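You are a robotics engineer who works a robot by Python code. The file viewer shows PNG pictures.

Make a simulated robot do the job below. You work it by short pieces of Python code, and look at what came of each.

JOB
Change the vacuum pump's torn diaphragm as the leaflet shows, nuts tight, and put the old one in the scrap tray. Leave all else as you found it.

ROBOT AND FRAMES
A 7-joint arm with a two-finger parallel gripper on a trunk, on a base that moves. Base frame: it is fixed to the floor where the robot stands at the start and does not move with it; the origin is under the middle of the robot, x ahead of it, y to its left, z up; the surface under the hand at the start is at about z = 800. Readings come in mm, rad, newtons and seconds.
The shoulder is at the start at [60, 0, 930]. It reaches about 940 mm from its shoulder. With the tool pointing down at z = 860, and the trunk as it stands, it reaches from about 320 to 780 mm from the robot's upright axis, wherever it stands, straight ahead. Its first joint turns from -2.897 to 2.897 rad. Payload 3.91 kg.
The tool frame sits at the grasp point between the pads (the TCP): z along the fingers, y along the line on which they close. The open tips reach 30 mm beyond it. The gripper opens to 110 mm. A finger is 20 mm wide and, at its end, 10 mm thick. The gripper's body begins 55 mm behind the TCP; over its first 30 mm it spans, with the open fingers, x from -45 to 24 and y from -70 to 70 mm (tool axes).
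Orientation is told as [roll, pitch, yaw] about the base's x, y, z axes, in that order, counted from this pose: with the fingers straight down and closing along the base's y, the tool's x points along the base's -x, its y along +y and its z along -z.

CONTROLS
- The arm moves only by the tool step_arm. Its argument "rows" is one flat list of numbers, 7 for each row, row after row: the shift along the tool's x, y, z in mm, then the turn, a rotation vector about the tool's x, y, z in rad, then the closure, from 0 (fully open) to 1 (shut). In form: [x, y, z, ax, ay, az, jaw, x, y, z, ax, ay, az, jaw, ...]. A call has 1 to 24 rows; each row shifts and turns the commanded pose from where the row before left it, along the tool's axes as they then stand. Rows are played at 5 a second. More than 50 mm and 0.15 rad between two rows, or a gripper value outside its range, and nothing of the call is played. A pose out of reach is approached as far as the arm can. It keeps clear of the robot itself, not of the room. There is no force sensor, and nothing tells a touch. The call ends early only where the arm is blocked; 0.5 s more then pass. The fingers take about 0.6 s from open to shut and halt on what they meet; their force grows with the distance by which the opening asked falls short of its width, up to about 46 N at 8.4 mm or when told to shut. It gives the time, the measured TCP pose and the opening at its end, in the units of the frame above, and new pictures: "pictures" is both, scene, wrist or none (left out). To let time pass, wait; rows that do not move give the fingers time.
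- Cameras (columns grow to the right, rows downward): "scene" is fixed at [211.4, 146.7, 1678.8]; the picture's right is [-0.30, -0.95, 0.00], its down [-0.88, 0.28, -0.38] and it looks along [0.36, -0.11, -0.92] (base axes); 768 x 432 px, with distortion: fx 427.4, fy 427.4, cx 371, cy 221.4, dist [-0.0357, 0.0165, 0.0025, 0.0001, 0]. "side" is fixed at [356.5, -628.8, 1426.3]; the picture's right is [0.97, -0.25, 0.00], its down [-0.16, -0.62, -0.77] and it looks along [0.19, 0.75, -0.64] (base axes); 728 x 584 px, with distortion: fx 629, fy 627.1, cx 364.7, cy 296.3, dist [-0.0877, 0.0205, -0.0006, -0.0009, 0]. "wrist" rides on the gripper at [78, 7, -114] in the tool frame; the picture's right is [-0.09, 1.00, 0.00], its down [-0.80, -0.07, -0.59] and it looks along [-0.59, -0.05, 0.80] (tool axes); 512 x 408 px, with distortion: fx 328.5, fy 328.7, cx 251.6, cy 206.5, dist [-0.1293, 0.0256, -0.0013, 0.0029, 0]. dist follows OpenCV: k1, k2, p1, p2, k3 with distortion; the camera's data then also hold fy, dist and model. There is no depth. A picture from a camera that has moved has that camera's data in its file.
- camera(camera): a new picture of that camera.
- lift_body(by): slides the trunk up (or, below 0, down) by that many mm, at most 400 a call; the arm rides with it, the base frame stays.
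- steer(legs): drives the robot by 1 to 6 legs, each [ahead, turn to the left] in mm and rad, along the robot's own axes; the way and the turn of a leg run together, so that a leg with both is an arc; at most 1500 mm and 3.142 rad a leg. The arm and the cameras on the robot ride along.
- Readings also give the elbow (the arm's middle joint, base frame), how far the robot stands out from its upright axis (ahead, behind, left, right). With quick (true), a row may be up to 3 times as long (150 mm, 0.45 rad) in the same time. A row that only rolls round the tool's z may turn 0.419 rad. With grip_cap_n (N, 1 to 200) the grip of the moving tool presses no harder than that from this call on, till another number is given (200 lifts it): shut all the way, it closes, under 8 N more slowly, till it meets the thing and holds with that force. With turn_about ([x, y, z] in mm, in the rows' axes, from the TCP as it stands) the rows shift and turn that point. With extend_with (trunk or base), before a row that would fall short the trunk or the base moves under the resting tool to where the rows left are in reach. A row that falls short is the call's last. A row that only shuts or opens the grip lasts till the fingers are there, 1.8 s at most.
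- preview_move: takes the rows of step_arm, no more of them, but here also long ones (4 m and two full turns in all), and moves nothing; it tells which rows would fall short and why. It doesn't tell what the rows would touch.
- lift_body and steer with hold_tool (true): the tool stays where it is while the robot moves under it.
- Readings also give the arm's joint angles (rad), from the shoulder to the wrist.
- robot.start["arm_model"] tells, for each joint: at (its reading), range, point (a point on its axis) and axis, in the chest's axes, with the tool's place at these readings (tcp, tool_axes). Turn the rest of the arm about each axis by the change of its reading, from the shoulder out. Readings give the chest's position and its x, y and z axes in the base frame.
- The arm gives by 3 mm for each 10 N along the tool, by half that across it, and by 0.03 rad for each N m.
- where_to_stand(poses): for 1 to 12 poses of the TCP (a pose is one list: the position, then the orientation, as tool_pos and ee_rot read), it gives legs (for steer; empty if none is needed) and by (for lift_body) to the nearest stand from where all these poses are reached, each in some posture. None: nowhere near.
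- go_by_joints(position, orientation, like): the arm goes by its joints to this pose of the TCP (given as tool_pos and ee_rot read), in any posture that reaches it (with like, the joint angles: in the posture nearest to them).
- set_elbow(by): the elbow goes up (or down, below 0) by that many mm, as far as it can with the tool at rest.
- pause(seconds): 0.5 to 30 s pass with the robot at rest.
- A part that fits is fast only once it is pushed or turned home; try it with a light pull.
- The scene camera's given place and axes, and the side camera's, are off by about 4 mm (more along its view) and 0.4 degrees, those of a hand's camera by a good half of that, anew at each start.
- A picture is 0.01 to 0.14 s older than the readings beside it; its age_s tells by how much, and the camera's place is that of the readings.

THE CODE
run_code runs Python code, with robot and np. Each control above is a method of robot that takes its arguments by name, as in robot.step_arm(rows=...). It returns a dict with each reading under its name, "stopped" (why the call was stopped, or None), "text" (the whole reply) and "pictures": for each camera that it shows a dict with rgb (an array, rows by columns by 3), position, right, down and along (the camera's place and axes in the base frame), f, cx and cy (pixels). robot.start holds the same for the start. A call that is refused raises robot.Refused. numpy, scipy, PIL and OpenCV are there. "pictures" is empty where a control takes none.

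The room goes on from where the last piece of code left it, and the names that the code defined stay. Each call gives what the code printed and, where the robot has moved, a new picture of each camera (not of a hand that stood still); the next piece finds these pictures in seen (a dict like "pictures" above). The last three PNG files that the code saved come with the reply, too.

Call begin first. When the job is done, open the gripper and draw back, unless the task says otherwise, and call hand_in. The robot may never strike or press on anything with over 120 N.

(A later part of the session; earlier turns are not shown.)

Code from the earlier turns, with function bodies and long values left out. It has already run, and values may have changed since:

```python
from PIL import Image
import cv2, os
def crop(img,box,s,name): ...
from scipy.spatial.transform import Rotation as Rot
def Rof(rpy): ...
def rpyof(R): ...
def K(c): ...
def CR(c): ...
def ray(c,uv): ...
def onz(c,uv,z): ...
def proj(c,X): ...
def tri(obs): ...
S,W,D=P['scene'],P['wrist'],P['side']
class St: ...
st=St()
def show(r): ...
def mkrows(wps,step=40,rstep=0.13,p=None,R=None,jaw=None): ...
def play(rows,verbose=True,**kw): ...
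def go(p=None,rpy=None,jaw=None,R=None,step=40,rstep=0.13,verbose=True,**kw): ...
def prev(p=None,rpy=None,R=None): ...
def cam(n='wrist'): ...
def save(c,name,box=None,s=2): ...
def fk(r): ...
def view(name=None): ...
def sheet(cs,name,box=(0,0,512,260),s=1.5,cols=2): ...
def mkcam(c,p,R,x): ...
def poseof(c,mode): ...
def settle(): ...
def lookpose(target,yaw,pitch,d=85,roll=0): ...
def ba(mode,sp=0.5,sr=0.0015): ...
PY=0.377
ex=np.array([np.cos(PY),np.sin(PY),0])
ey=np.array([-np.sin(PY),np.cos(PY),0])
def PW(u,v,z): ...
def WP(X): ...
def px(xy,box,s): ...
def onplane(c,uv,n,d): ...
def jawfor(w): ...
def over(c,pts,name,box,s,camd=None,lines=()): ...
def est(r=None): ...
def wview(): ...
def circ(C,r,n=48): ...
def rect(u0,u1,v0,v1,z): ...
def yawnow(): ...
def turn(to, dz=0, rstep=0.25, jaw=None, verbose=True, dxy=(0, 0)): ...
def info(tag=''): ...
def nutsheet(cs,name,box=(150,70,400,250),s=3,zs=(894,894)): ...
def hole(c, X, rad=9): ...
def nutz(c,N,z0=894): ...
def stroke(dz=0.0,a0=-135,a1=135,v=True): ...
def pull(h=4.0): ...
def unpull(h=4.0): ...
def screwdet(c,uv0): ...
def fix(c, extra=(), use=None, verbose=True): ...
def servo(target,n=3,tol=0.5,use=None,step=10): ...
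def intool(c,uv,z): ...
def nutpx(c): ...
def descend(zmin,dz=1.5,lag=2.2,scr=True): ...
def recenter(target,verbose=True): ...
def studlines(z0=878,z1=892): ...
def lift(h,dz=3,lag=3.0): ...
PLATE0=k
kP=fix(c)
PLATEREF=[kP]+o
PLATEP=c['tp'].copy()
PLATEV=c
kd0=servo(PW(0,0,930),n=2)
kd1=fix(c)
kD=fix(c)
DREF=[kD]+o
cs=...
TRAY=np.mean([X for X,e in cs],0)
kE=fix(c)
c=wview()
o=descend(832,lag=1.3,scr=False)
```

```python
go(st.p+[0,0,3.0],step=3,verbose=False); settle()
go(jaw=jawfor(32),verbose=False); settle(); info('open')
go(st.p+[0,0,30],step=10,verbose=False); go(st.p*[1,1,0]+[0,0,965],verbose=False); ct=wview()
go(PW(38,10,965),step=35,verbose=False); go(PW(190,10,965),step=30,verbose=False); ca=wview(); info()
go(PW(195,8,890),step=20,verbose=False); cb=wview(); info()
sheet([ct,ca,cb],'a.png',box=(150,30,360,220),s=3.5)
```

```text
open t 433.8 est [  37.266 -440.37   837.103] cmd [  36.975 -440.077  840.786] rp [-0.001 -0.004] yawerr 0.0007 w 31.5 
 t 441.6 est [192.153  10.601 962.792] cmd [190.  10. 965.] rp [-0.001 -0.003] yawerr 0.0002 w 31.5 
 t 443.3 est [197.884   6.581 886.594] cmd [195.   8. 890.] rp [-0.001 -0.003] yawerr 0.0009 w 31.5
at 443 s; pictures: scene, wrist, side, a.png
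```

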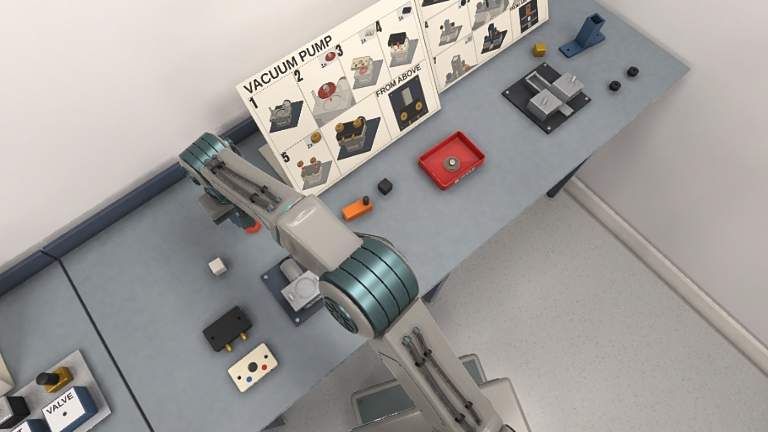

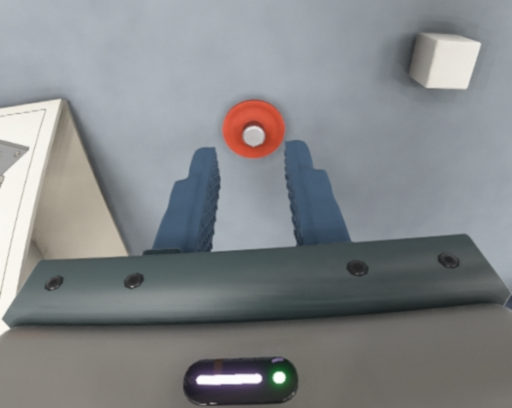

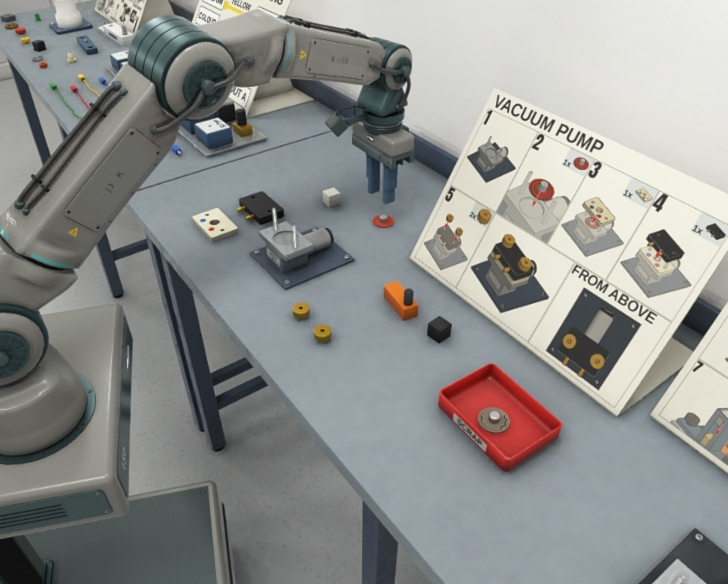

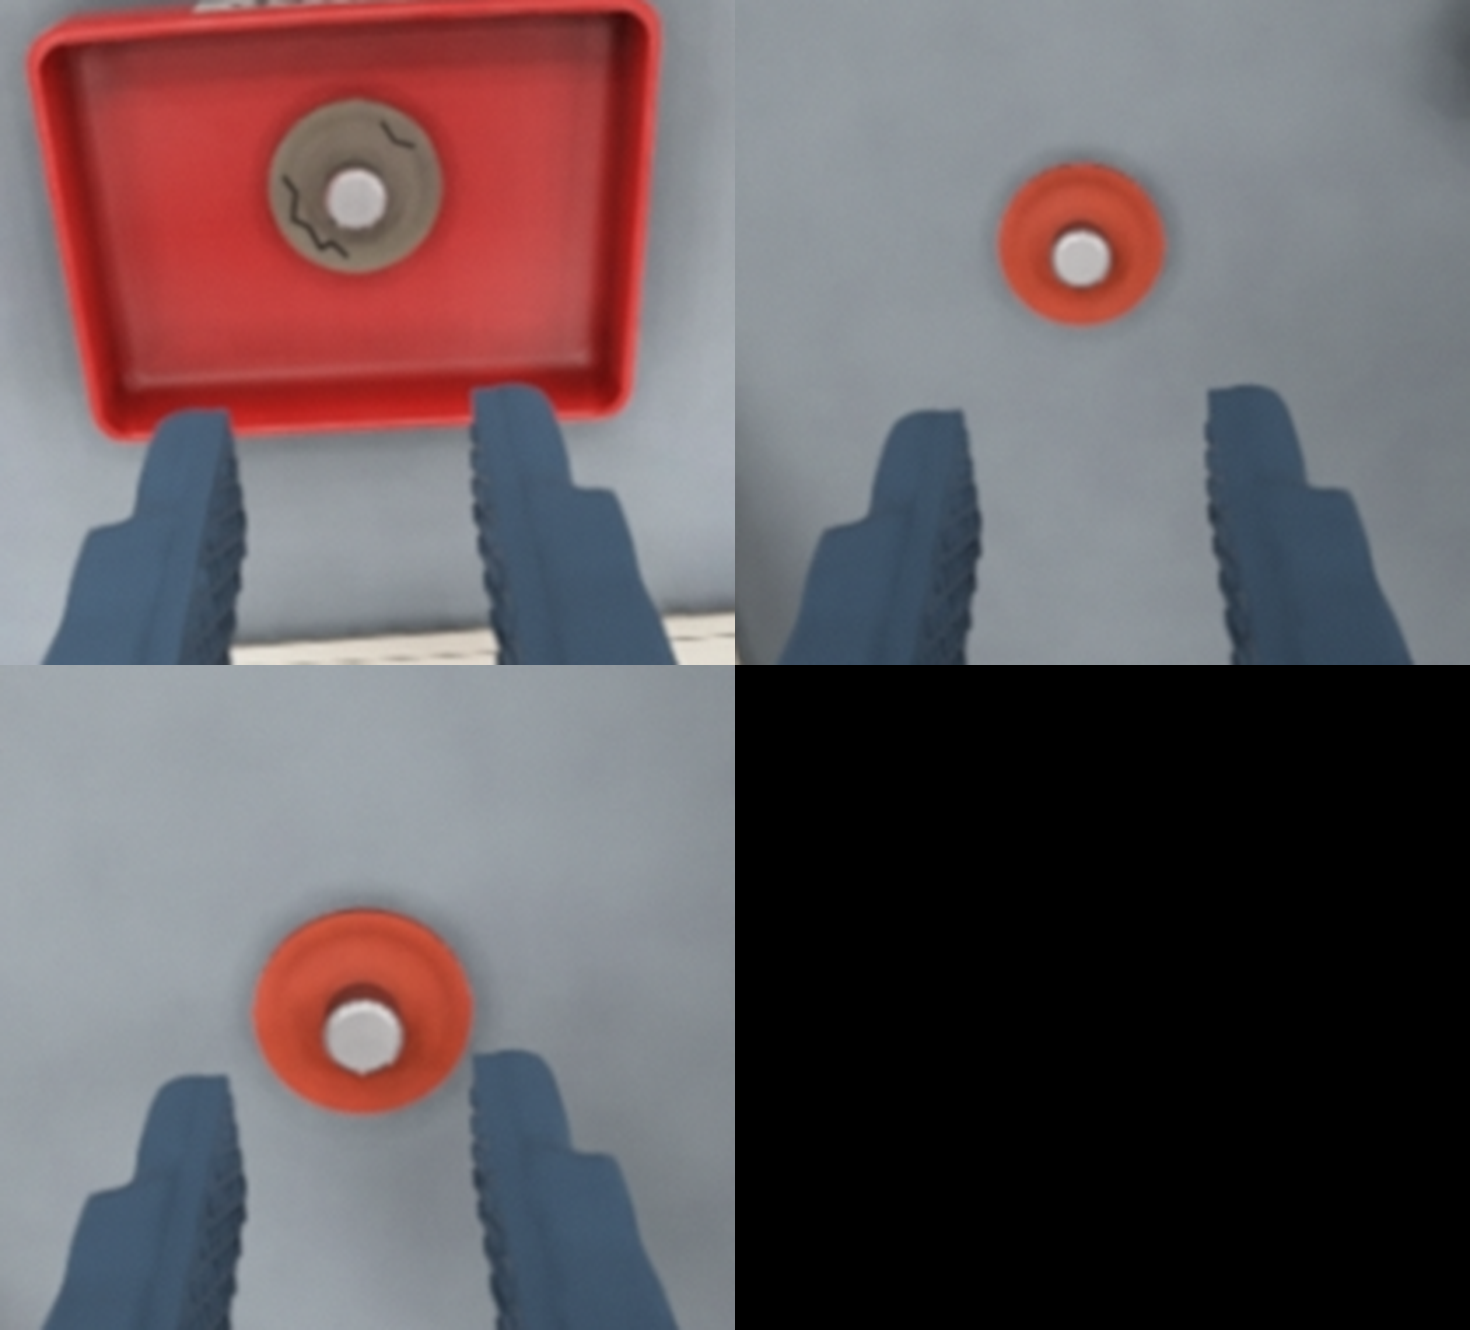

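```python
from scipy import ndimage as ni
def knobpx(c,uv0,rad=20):
    big=cv2.resize(c['rgb'],None,fx=4,fy=4,interpolation=cv2.INTER_CUBIC).astype(float)
    cx,cy=((np.array(uv0)+0.5)*4-0.5).astype(int); R_=rad*4
    sub=big[cy-R_:cy+R_+1,cx-R_:cx+R_+1]; g=sub[...,1]
    pk=np.median(g[R_-12:R_+13,R_-12:R_+13]); m=g>(pk+60)/2
    m=ni.binary_opening(m,iterations=3); lab,n=ni.label(m); m=ni.binary_fill_holes(lab==lab[R_,R_]); ys,xs=np.nonzero(m)
    return (np.array([xs.mean()+cx-R_,ys.mean()+cy-R_])+0.5)/4-0.5, np.sqrt(m.sum()/np.pi)/4
qa=knobpx(ca,(249,104)); qb=knobpx(cb,(253.5,136)); print(qa,qb,'old in grip',knobpx(kD,(251.5,168)))
print(tri([(ca,qa[0]),(cb,qb[0])])); KN=onz(cb,qb[0],813.5); print(WP(KN),WP(onz(ca,qa[0],813.5)))
st.p=cb['tp'].copy()
go(KN*[1,1,0]+[0,0,852],step=10,verbose=False); c=wview(); q=knobpx(c,proj(c,KN)[0]); KN=onz(c,q[0],813.5); print(q,WP(KN),WP(c['tp'])); st.p=c['tp'].copy()
go(KN*[1,1,0]+[0,0,841],step=5,verbose=False); c=wview(); q=knobpx(c,proj(c,KN)[0]); KN=onz(c,q[0],813.5); print(q,WP(KN),WP(c['tp'])); st.p=c['tp'].copy()
go(KN*[1,1,0]+[0,0,837],step=3,verbose=False); c=wview(); q=knobpx(c,proj(c,KN)[0]); KN=onz(c,q[0],813.5); print(q,WP(KN),WP(c['tp'])); st.p=c['tp'].copy()
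over(c,[],'a.png',(170,90,340,220),7,lines=[circ(KN-[0,0,9],20),circ(KN,7)]);
```

```text
(array([248.398, 103.32 ]), np.float64(7.930075465541621)) (array([253.386, 135.442]), np.float64(10.542762132468058)) old in grip (array([251.42 , 168.007]), np.float64(11.82360871892941))
(array([631.446, 293.556, 815.087]), [0.06, 0.06])
[204.126   7.223 813.5  ] [203.962   7.093 813.5  ]
(array([249.135, 152.853]), np.float64(12.103806224328348)) [204.046   7.525 813.5  ] [203.452   8.803 852.843]
(array([250.689, 164.605]), np.float64(12.416177219755971)) [204.845   7.436 813.5  ] [203.137   7.981 842.235]
(array([253.253, 168.406]), np.float64(12.649521766099076)) [204.885   6.431 813.5  ] [204.147   5.652 836.622]
at 448 s; pictures: scene, wrist, side, a.png
```

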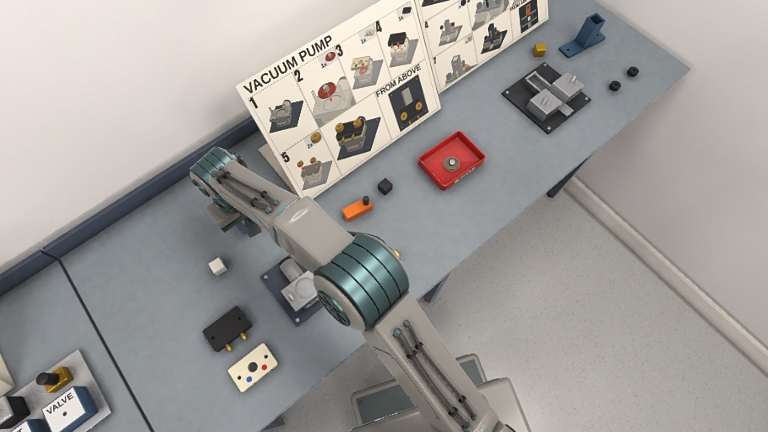

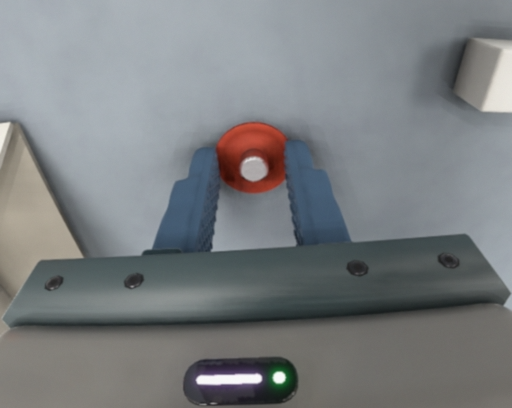

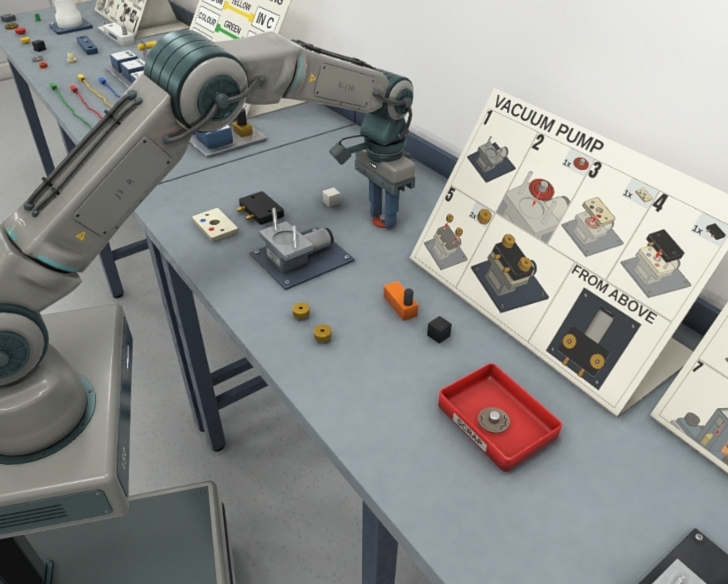

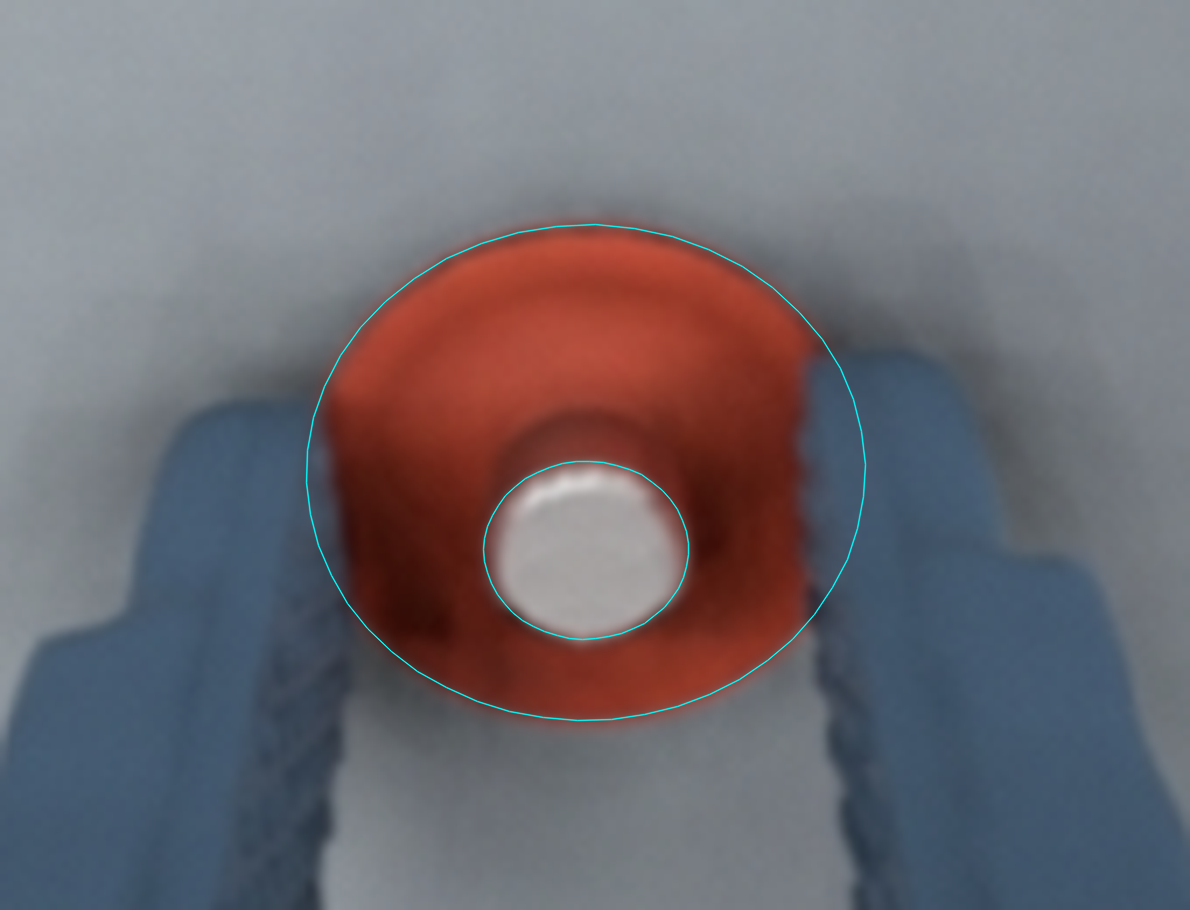

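```python
go(jaw=1.0,verbose=False,grip_cap_n=20); settle(); c=wview(); info('shut'); print(knobpx(c,(251.5,168)))
go(st.p+[0,0,12],step=4,verbose=False); c=wview(); info('up'); print(knobpx(c,(251.5,168)))
go(st.p*[1,1,0]+[0,0,965],step=25,verbose=False); go(PW(0,0,965),step=25,verbose=False)
turn(PY+np.pi/2,verbose=False); go(None,[0,0.0,PY+np.pi/2],verbose=False)
go(PW(0,0,937),step=10,verbose=False); k=servo(PW(0,0,935),n=2); print(rpyof(k['tR']),knobpx(k,(251.5,168)))
go(PW(0,0,897),step=8,verbose=False); k=servo(PW(0,0,894),n=2); print(rpyof(k['tR']),knobpx(k,(251.5,168)),k['r']['width'])
sheet([DREF[3],k],'a.png',box=(170,90,340,220),s=4.4)
```

```text
shut t 450.4 est [204.485   6.643 836.319] cmd [204.147   5.652 836.622] rp [-0.003 -0.002] yawerr 0.0011 w 12.9 
(array([257.322, 167.775]), np.float64(15.95395069378471))
up t 452.0 est [205.1     5.152 848.141] cmd [204.147   5.652 848.622] rp [-0.004 -0.002] yawerr 0.0010 w 12.9 
(array([257.444, 167.534]), np.float64(16.02362979923713))
  servo err [-0.527 -0.907 -1.171]
  servo err [-0.165 -0.262  0.124]
[0.    0.004 1.943] (array([251.687, 169.41 ]), np.float64(11.796656448586438))
  servo err [ 2.78  -0.489 -2.808]
  servo err [-0.857 -0.19  -0.798]
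[-0.     0.004  1.943] (array([251.68 , 169.438]), np.float64(11.700984565189502)) 12.8
at 463 s; pictures: scene, wrist, side, a.png
```

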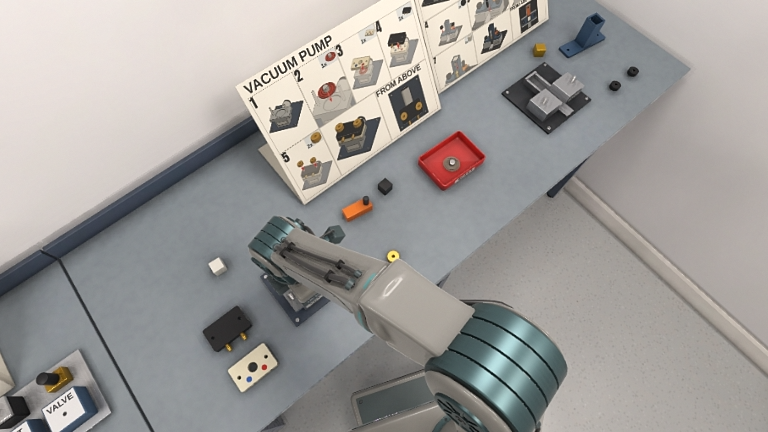

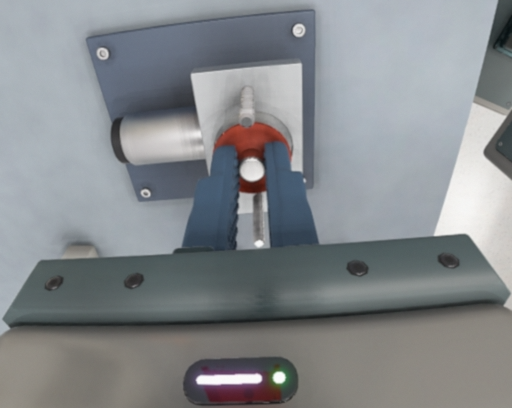

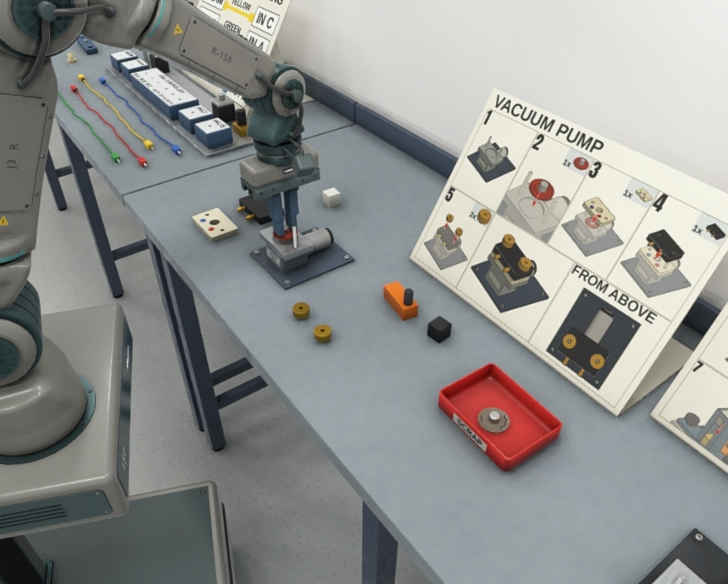

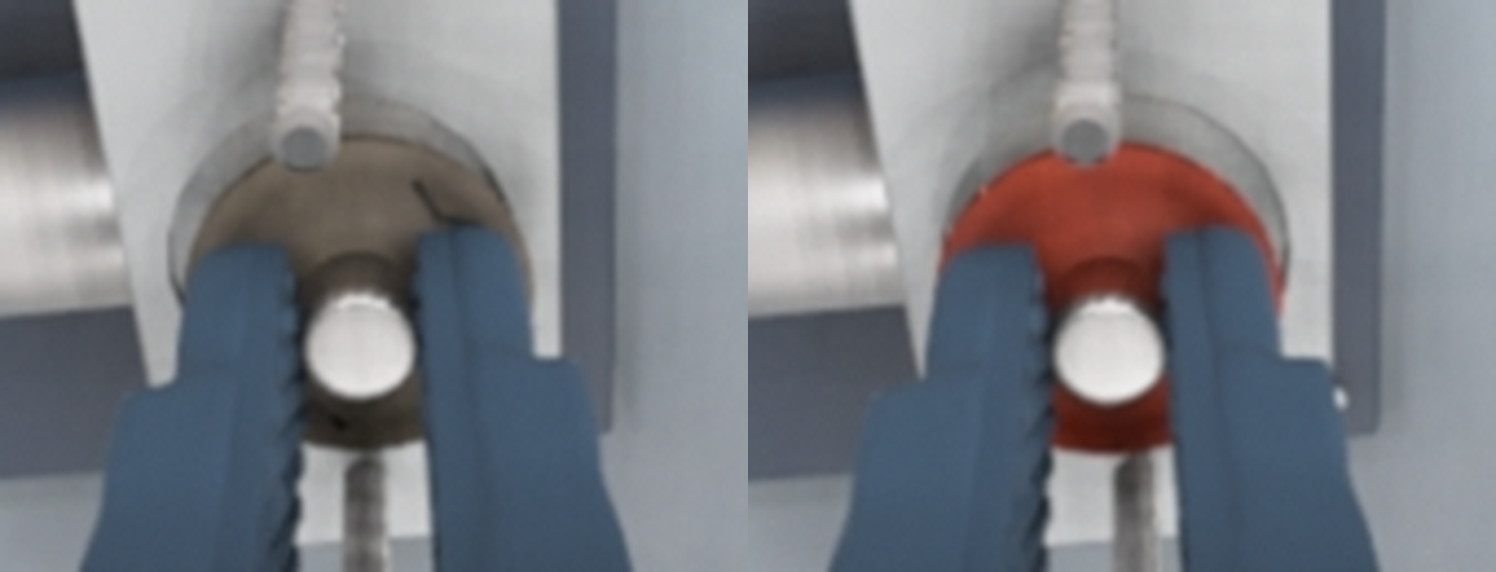

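```python
go(None,[0,-0.004,PY+np.pi/2],verbose=False)
def creep(uv,zs,tol=0.45,n=3):
    out=[]
    for z in zs:
        T=PW(uv[0],uv[1],z)
        for i in range(n):
            go(T,step=3,verbose=False); c=wview(); k=fix(c,verbose=False); e=WP(T)-WP(k['tp'])
            print('z %.1f'%z,'tool',WP(k['tp']),'rpy',rpyof(k['tR']),'w',c['r']['width'])
            st.p=k['tp'].copy()
            if np.abs(e[:2]).max()<tol: break
        out.append(k)
    return out
o=creep((0.05,-0.75),[891,889])
sheet([DREF[1],o[-1]],'a.png',box=(170,90,340,220),s=4.4)
```

```text
z 891.0 tool [  0.362  -1.246 890.533] rpy [ 0.001 -0.009  1.943] w 12.8
z 891.0 tool [  0.359  -1.227 890.533] rpy [ 0.001 -0.009  1.943] w 12.8
z 891.0 tool [ -0.279  -0.384 891.214] rpy [ 0.    -0.009  1.943] w 12.8
z 889.0 tool [  0.549  -0.963 889.056] rpy [ 0.001 -0.009  1.943] w 12.8
z 889.0 tool [  0.571  -0.935 889.122] rpy [ 0.    -0.009  1.943] w 12.8
z 889.0 tool [ -0.722  -1.002 889.847] rpy [ 0.    -0.009  1.943] w 12.8
at 470 s; pictures: scene, wrist, side, a.png
```

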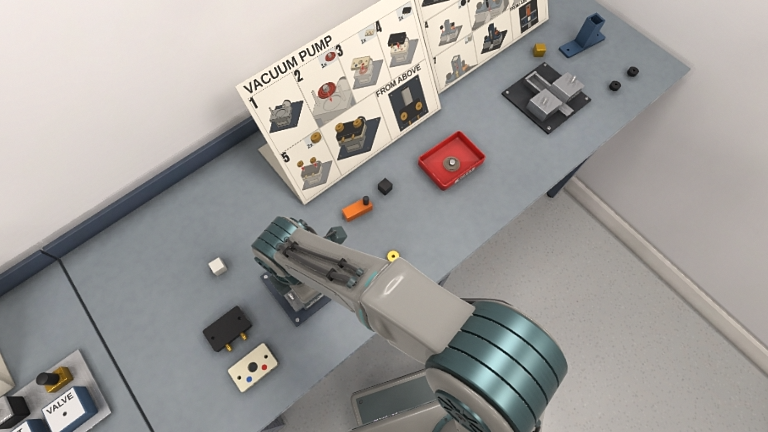

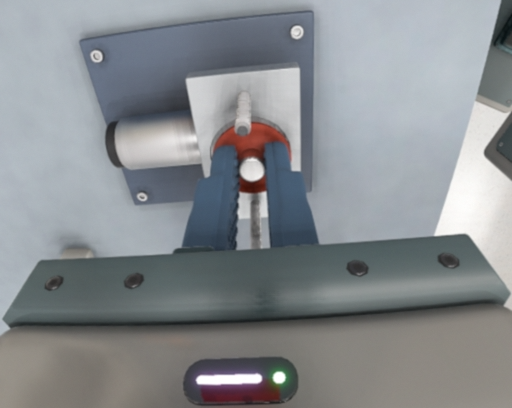

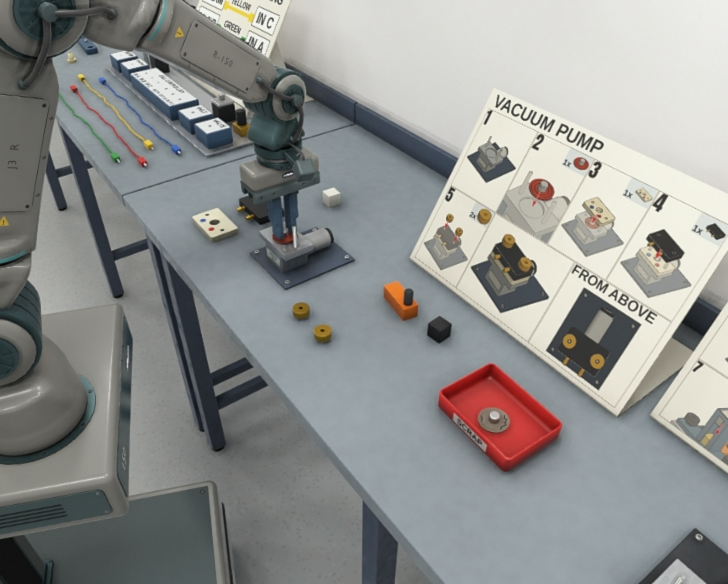

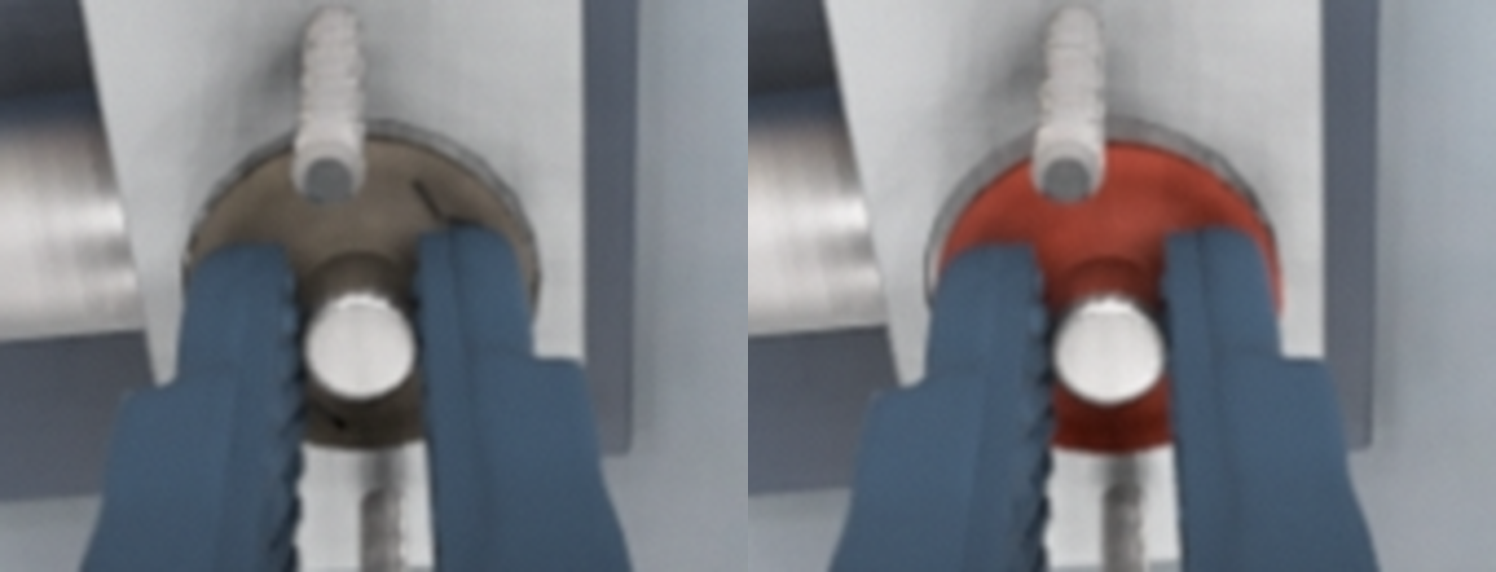

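```python
go(PW(-0.2,-0.9,888.3),[0,-0.002,PY+np.pi/2],step=3,verbose=False); c=wview(); k=fix(c); st.p=k['tp'].copy(); print(rpyof(k['tR']))
o=descend(880.5,dz=1.3,lag=1.3)
sheet([DREF[0],o[-1]],'a.png',box=(170,90,340,220),s=4.4)
```

```text
fix n 3 shift [-0.874  0.302  0.05 ] rot [-0.26   0.154 -0.438] res 0.15100169090433724 tool [ -0.59   -0.819 888.058]
[ 0.001 -0.009  1.942]
cmd 886.8 est 887.2 fix [ -0.476  -0.664 886.539] rp [ 0.001 -0.009] w 12.8
cmd 885.5 est 884.6 fix [ -0.363  -0.549 884.681] rp [ 0.    -0.009] w 12.8
cmd 884.2 est 884.3 fix [ -0.497  -0.614 884.326] rp [ 0.001 -0.006] w 12.8
cmd 882.9 est 884.5 fix [ -0.529  -0.591 884.274] rp [ 0.001 -0.004] w 12.8
at 475 s; pictures: scene, wrist, side, a.png
```

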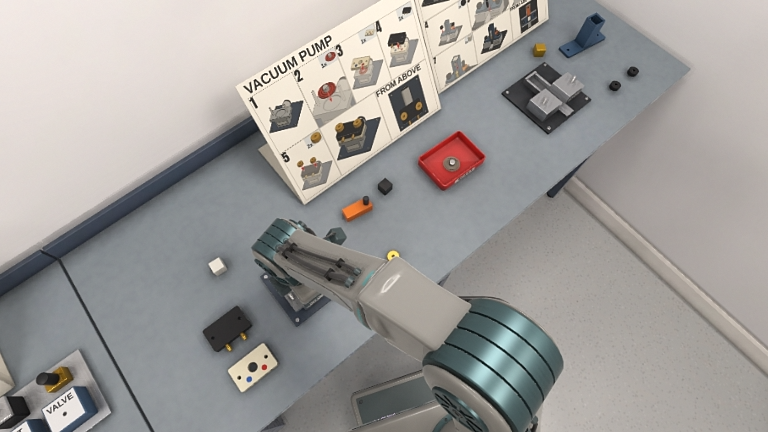

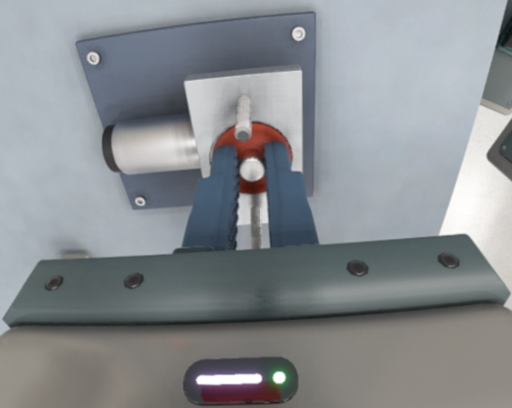

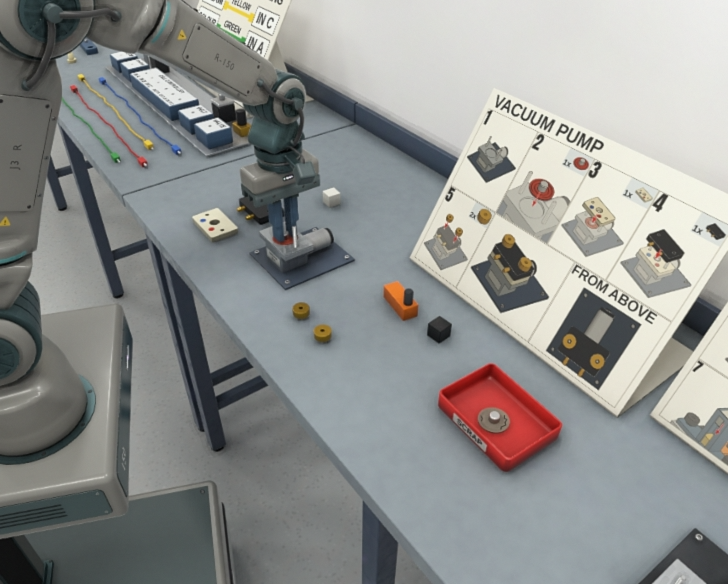

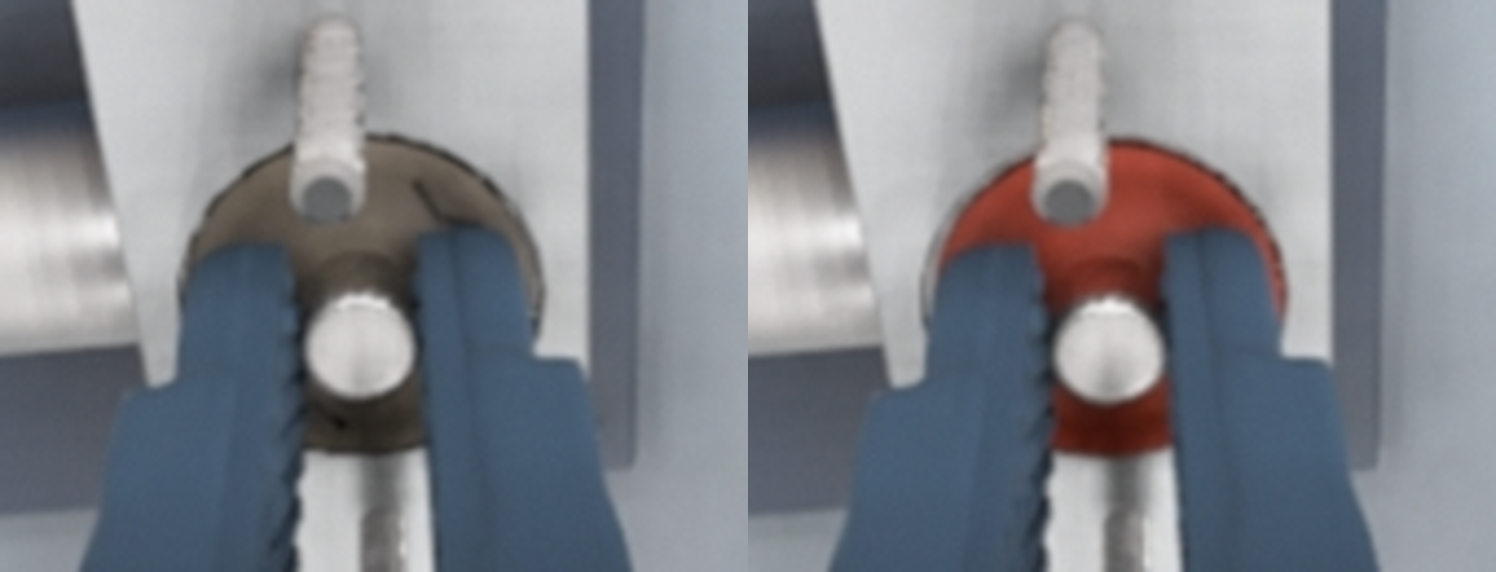

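```python
go(st.p+ex*0.8+[0,0,1.6],step=3,verbose=False); c=wview(); k=fix(c); info()
go(jaw=jawfor(30),verbose=False); c=wview(); k=fix(c); info('open'); kN0=k
go(st.p+[0,0,20],step=5,verbose=False); go(PW(0,0,975),step=25,verbose=False); turn(PY,verbose=False); go(None,[0,0,PY],jaw=jawfor(102),verbose=False)
go(PW(0,0,932),step=15,verbose=False); kn0=servo(PW(0,0,930),n=2)
go(PW(0,0,975),verbose=False)
p,R=lookpose(PW(0,0,862),PY,-0.5,d=80); go(p,R=R,verbose=False); c=wview(); kn1=fix(c)
go(PW(0,0,975),[0,0,PY],verbose=False); st.yaw=PY
L=[rect(-26,26,-42,42,852),circ(PW(0,0,861),7)]
ims=[over(x,[],None,(200,75,300,160),7.5,lines=L) for x in (kd0,kn0,kd1,kn1)]
Image.fromarray(np.vstack([np.hstack(ims[:2]),np.hstack(ims[2:])])).save('a.png')
```

```text
fix n 3 shift [-1.207 -0.071 -0.739] rot [-0.27   0.716 -1.732] res 0.27536509760084016 tool [  0.388  -0.38  884.37 ]
 t 475.7 est [  1.537  -0.758 885.11 ] cmd [  0.21   -0.819 884.458] rp [ 0.003 -0.002] yawerr -0.0009 w 12.8 
fix n 3 shift [-0.573 -0.122  0.167] rot [-0.01   0.184 -1.01 ] res 0.2649695469639539 tool [  0.573  -0.218 883.103]
open t 476.8 est [  1.151  -0.316 882.936] cmd [  0.21   -0.819 884.458] rp [ 0.004 -0.002] yawerr -0.0017 w 29.6 
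  servo err [-1.605 -0.835 -1.161]
  servo err [ 0.334 -0.074  0.084]
fix n 2 shift [-0.314 -0.107 -0.187] rot [-0.522 -0.112  0.736] res 0.16241217952862286 tool [-45.698   0.73  935.   ]
at 488 s; pictures: scene, wrist, side, a.png
```

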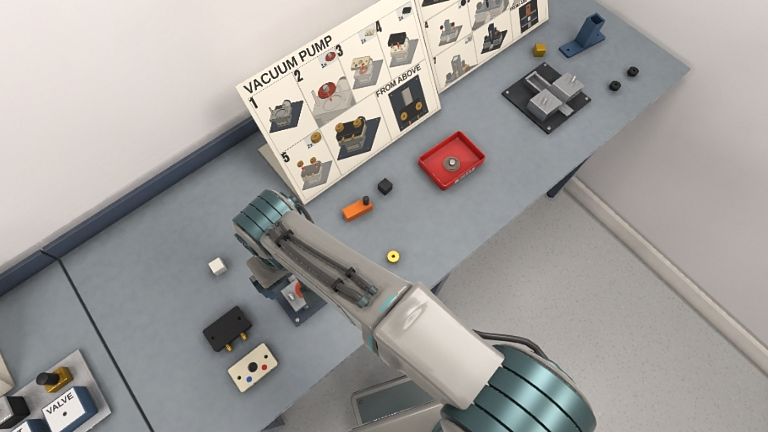

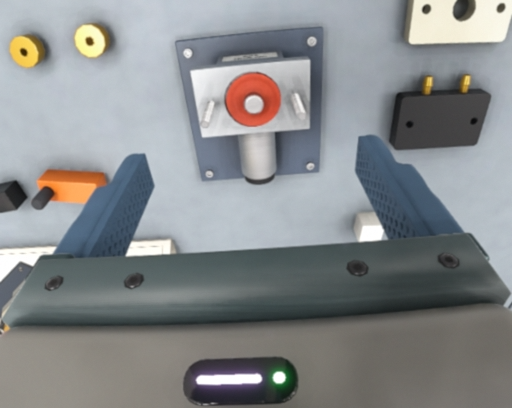

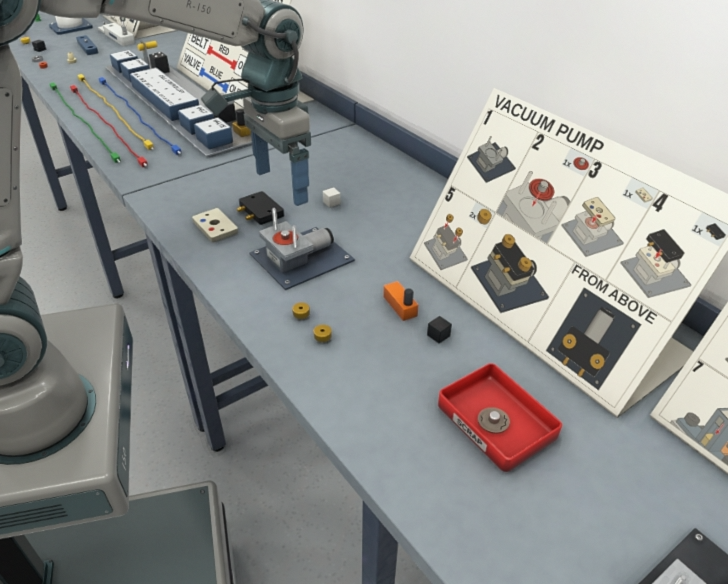

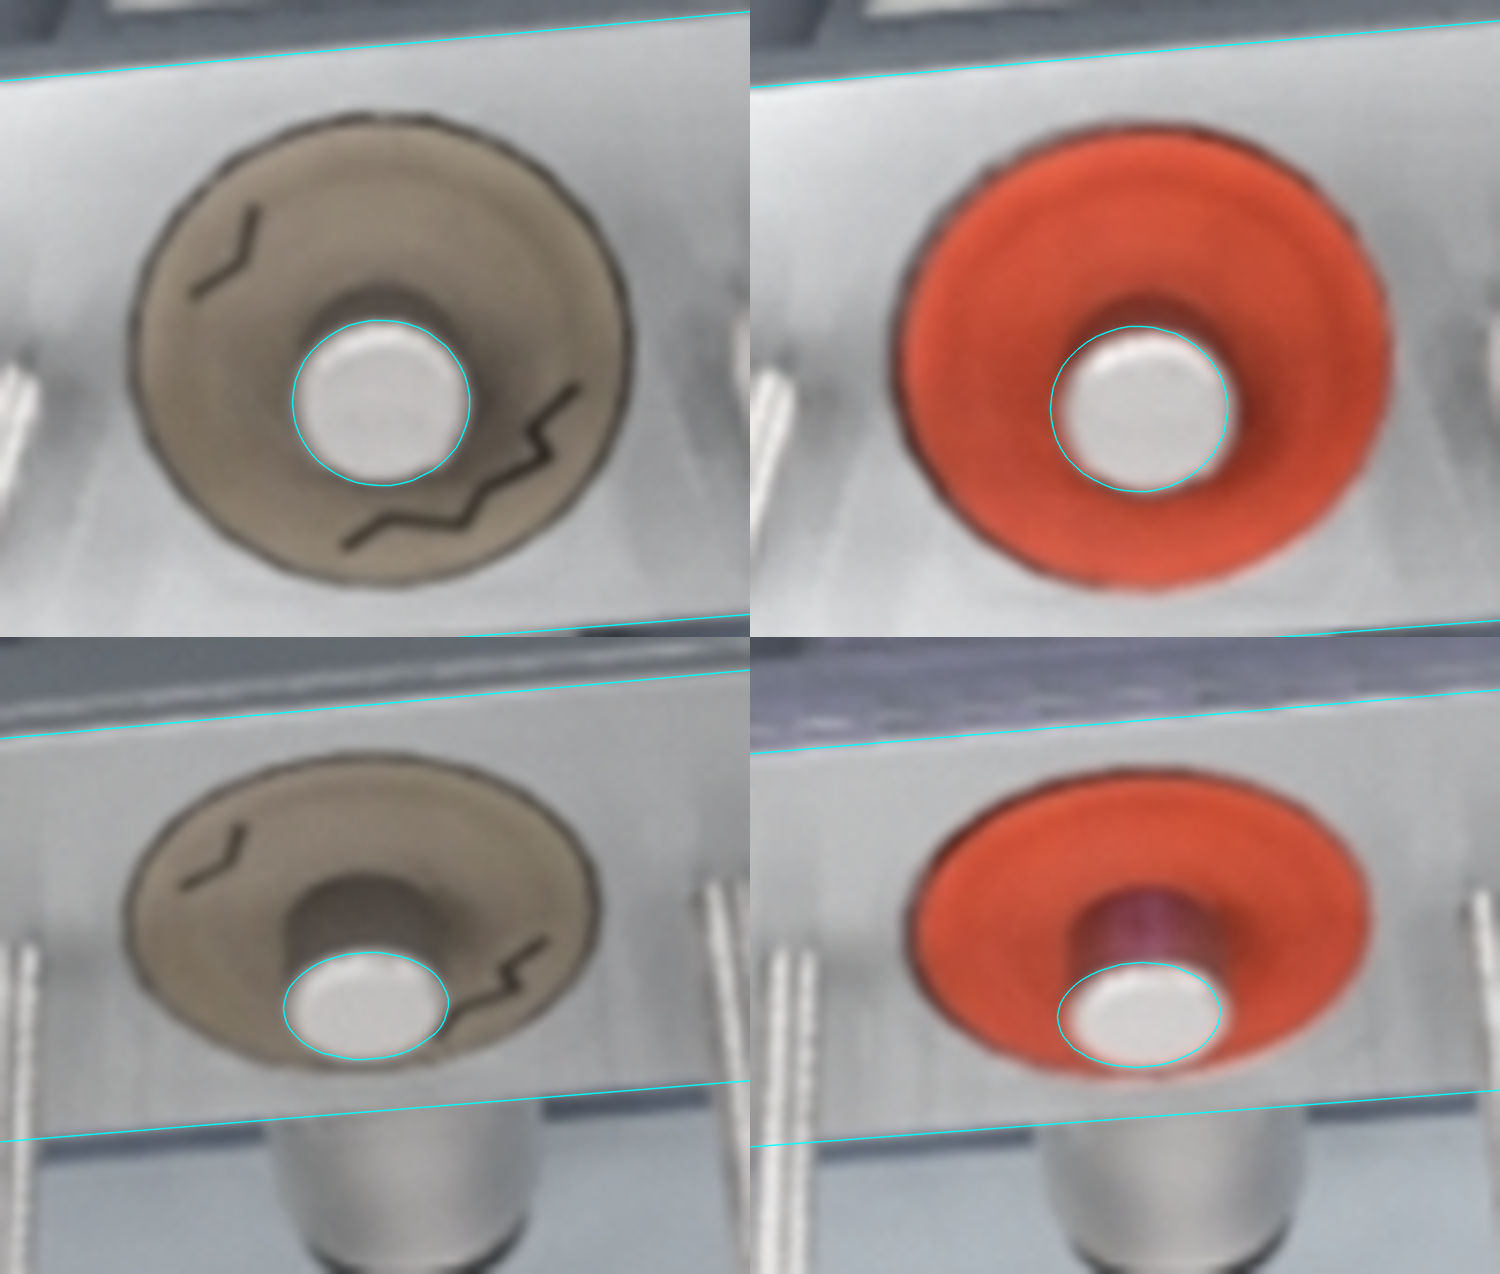

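```python
def dotpx(c,uv0,col,rad=22):
    img=c['rgb'].astype(float); x,y=np.round(uv0).astype(int); y0=max(0,y-rad); sub=img[y0:y+rad+1,x-rad:x+rad+1]
    g=sub[...,1]; bg=np.percentile(g,80); lo=np.percentile(g,3)
    big=cv2.resize(g,None,fx=4,fy=4,interpolation=cv2.INTER_CUBIC); s=cv2.resize(sub,None,fx=4,fy=4,interpolation=cv2.INTER_CUBIC)
    ch=(s[...,0]-s[...,1]>50) if col=='r' else (s[...,2]-s[...,0]>50)
    lo=np.median(big[ch]); m=(big<(bg+lo)/2)&ni.binary_dilation(ch,iterations=6); ys,xs=np.nonzero(m)
    return (np.array([xs.mean(),ys.mean()])+0.5)/4-0.5+[x-rad,y0]
DOT={}
for col,uv,uv2 in (('r',(218.5,110),(210,144.5)),('b',(280.5,104),(287.5,138))):
    a=WP(onz(PLATE0,dotpx(PLATE0,uv,col),864)); b=WP(onz(kP,dotpx(kP,uv2,col),864)); print(col,a,b,tri([(PLATE0,dotpx(PLATE0,uv,col)),(kP,dotpx(kP,uv2,col))])[0][2]); DOT[col]=a
def platepose(c,Cg,z):
    X=[onz(c,dotpx(c,proj(c,Cg*[1,1,0]+DOT[col][0]*ex+DOT[col][1]*ey+[0,0,z])[0],col),z) for col in 'rb']
    v=X[1]-X[0]; v0=DOT['b']-DOT['r']; yaw=np.arctan2(v[1],v[0])-np.arctan2(v0[1],v0[0])
    m=(DOT['b']+DOT['r'])/2; Cn=(X[0]+X[1])/2-Rot.from_euler('z',yaw).apply([m[0],m[1],0]); return Cn,yaw,np.linalg.norm(v)
print(WP(platepose(PLATEV,PLATEP,813.5)[0]),platepose(PLATEV,PLATEP,813.5)[1:])
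go(PLATEP*[1,1,0]+[0,0,975],verbose=False); go(PLATEP*[1,1,0]+[0,0,860],step=25,verbose=False); c=wview(); st.p=c['tp'].copy()
Cn,yw,dd=platepose(c,PLATEP,813.5); print(WP(Cn),yw,dd,rpyof(c['tR']))
def align(yaw):  # re-label the tracked attitude with the measured one, then aim upright at this yaw
    st.R=est()[1]; st.yaw=yaw; return Rof([0,0,yaw])
go(Cn*[1,1,0]+[0,0,838],R=align(yw),step=8,verbose=False); c=wview(); st.p=c['tp'].copy(); Cn,yw,dd=platepose(c,Cn,813.5); print(WP(Cn),yw,dd,WP(c['tp']),rpyof(c['tR']))
go(Cn*[1,1,0]+[0,0,835],step=3,verbose=False); c=wview(); st.p=c['tp'].copy(); Cn,yw,dd=platepose(c,Cn,813.5); print(WP(Cn),yw,dd,WP(c['tp']),rpyof(c['tR']))
print([dotpx(c,q,col) for col,q in (('r',(210,144.5)),('b',(287.5,138)))],[dotpx(kP,q,col) for col,q in (('r',(210,144.5)),('b',(287.5,138)))])
```

```text
r [-14.466 -17.509 864.   ] [-14.38  -17.892 864.   ] 865.8202425118841
b [-14.5    17.449 864.   ] [-14.394  17.053 864.   ] 864.3933082023495
[-50.885 170.352 813.5  ] (np.float64(0.3746379652068381), np.float64(34.69055936215209))
[-50.969 170.254 813.5  ] 0.3762034285170597 34.55584689195979 [0.001 0.    0.378]
[-51.    169.991 813.5  ] 0.3743433661919009 34.52198941711607 [-51.254 169.634 838.765] [0.001 0.    0.377]
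[-50.525 169.525 813.5  ] 0.3764989987965148 34.64430460757306 [-50.008 170.461 835.356] [0.002 0.    0.378]
[array([208.439, 143.121]), array([285.047, 136.918])] [array([209.787, 144.494]), array([287.209, 138.023])]
at 494 s; pictures: scene, wrist, side
```

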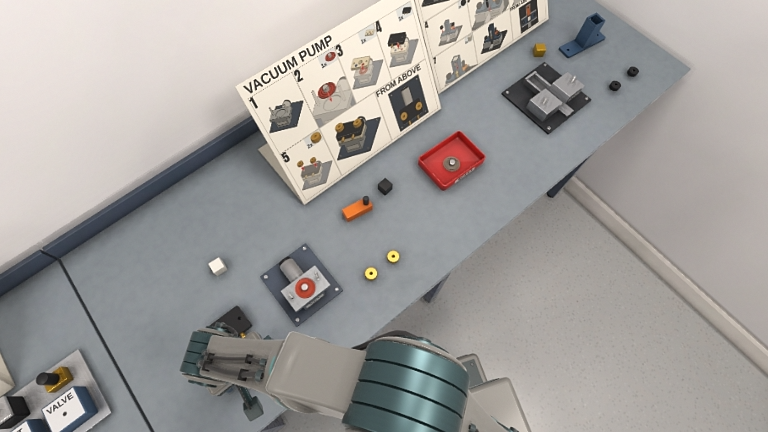

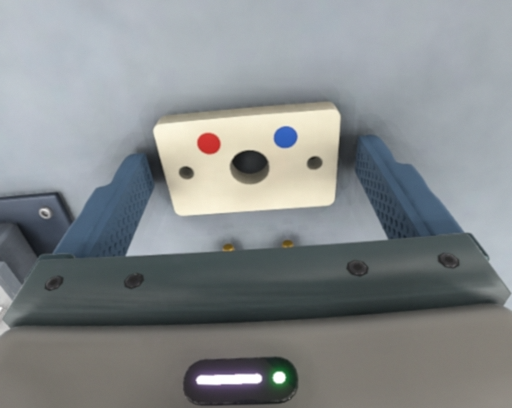

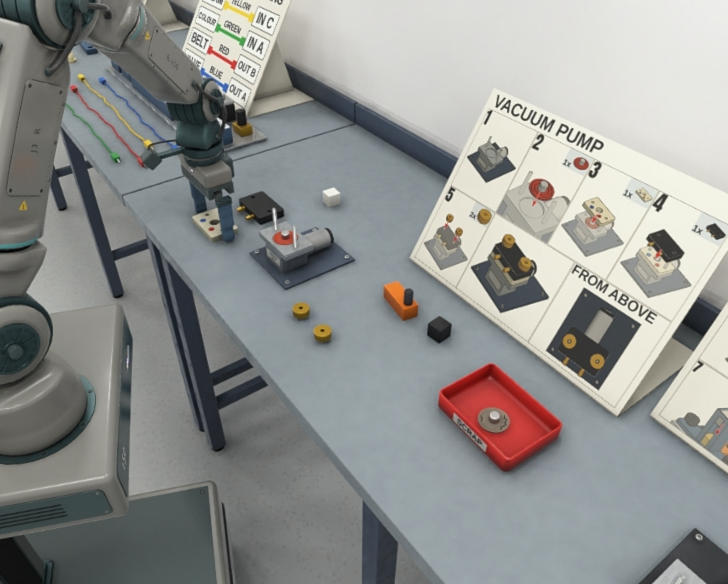

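```python
go(st.p-ey*0.9-ex*0.4-[0,0,0.5],verbose=False)
go(jaw=1.0,verbose=False,grip_cap_n=200); c=wview(); info('shut')
def dots(c): return np.array([dotpx(c,q,col) for col,q in (('r',(210,144.5)),('b',(287.5,138)))])
print(dots(c).ravel(),dots(kP).ravel())
go(st.p+[0,0,15],step=5,verbose=False); go(st.p*[1,1,0]+[0,0,950],step=25,verbose=False); go(PW(0,0,950),step=25,verbose=False)
settle(); go(PW(0,0,937),R=align(PY-0.001),step=6,verbose=False); k=servo(PW(0,0,933),n=3); print(dots(k).ravel(),rpyof(k['tR']))
Cn,yw,dd=platepose(k,k['tp'],k['tp'][2]-21.4); print('plate',WP(Cn),yw,dd)
for r_ in PLATEREF[::3]: 
    a=platepose(r_,r_['tp'],r_['tp'][2]-21.4); print('ref',WP(a[0]),a[1:])
sheet([PLATEREF[-1],k],'a.png',box=(130,40,380,230),s=3)
```

```text
shut t 496.2 est [-50.543 169.525 834.306] cmd [-50.408 169.561 834.856] rp [0.002 0.   ] yawerr 0.0016 w 82.8 
[210.453 145.278 287.154 139.129] [209.787 144.494 287.209 138.023]
  servo err [ 2.121 -0.416 -3.426]
  servo err [-1.136  0.596  0.1  ]
  servo err [ 0.64  -0.857 -0.806]
[210.437 145.284 287.178 139.123] [ 0.001 -0.001  0.377]
plate [ -0.205   0.759 912.406] 0.37579387734450664 34.707643810974865
ref [  0.137  -0.402 863.913] (np.float64(0.3764252184271033), np.float64(34.96738422942903))
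ref [  0.119  -0.622 873.188] (np.float64(0.3770635042325392), np.float64(34.96212743232269))
ref [  0.459  -0.756 882.242] (np.float64(0.3766127755704203), np.float64(34.95250887837477))
ref [  0.589  -0.15  891.291] (np.float64(0.3767000390384405), np.float64(34.947372333193705))
ref [  0.551  -0.554 900.691] (np.float64(0.3762792738432963), np.float64(34.949229683688245))
ref [  0.221   0.627 909.095] (np.float64(0.3761178573028334), np.float64(34.94599913084468))
at 505 s; pictures: scene, wrist, side, a.png
```

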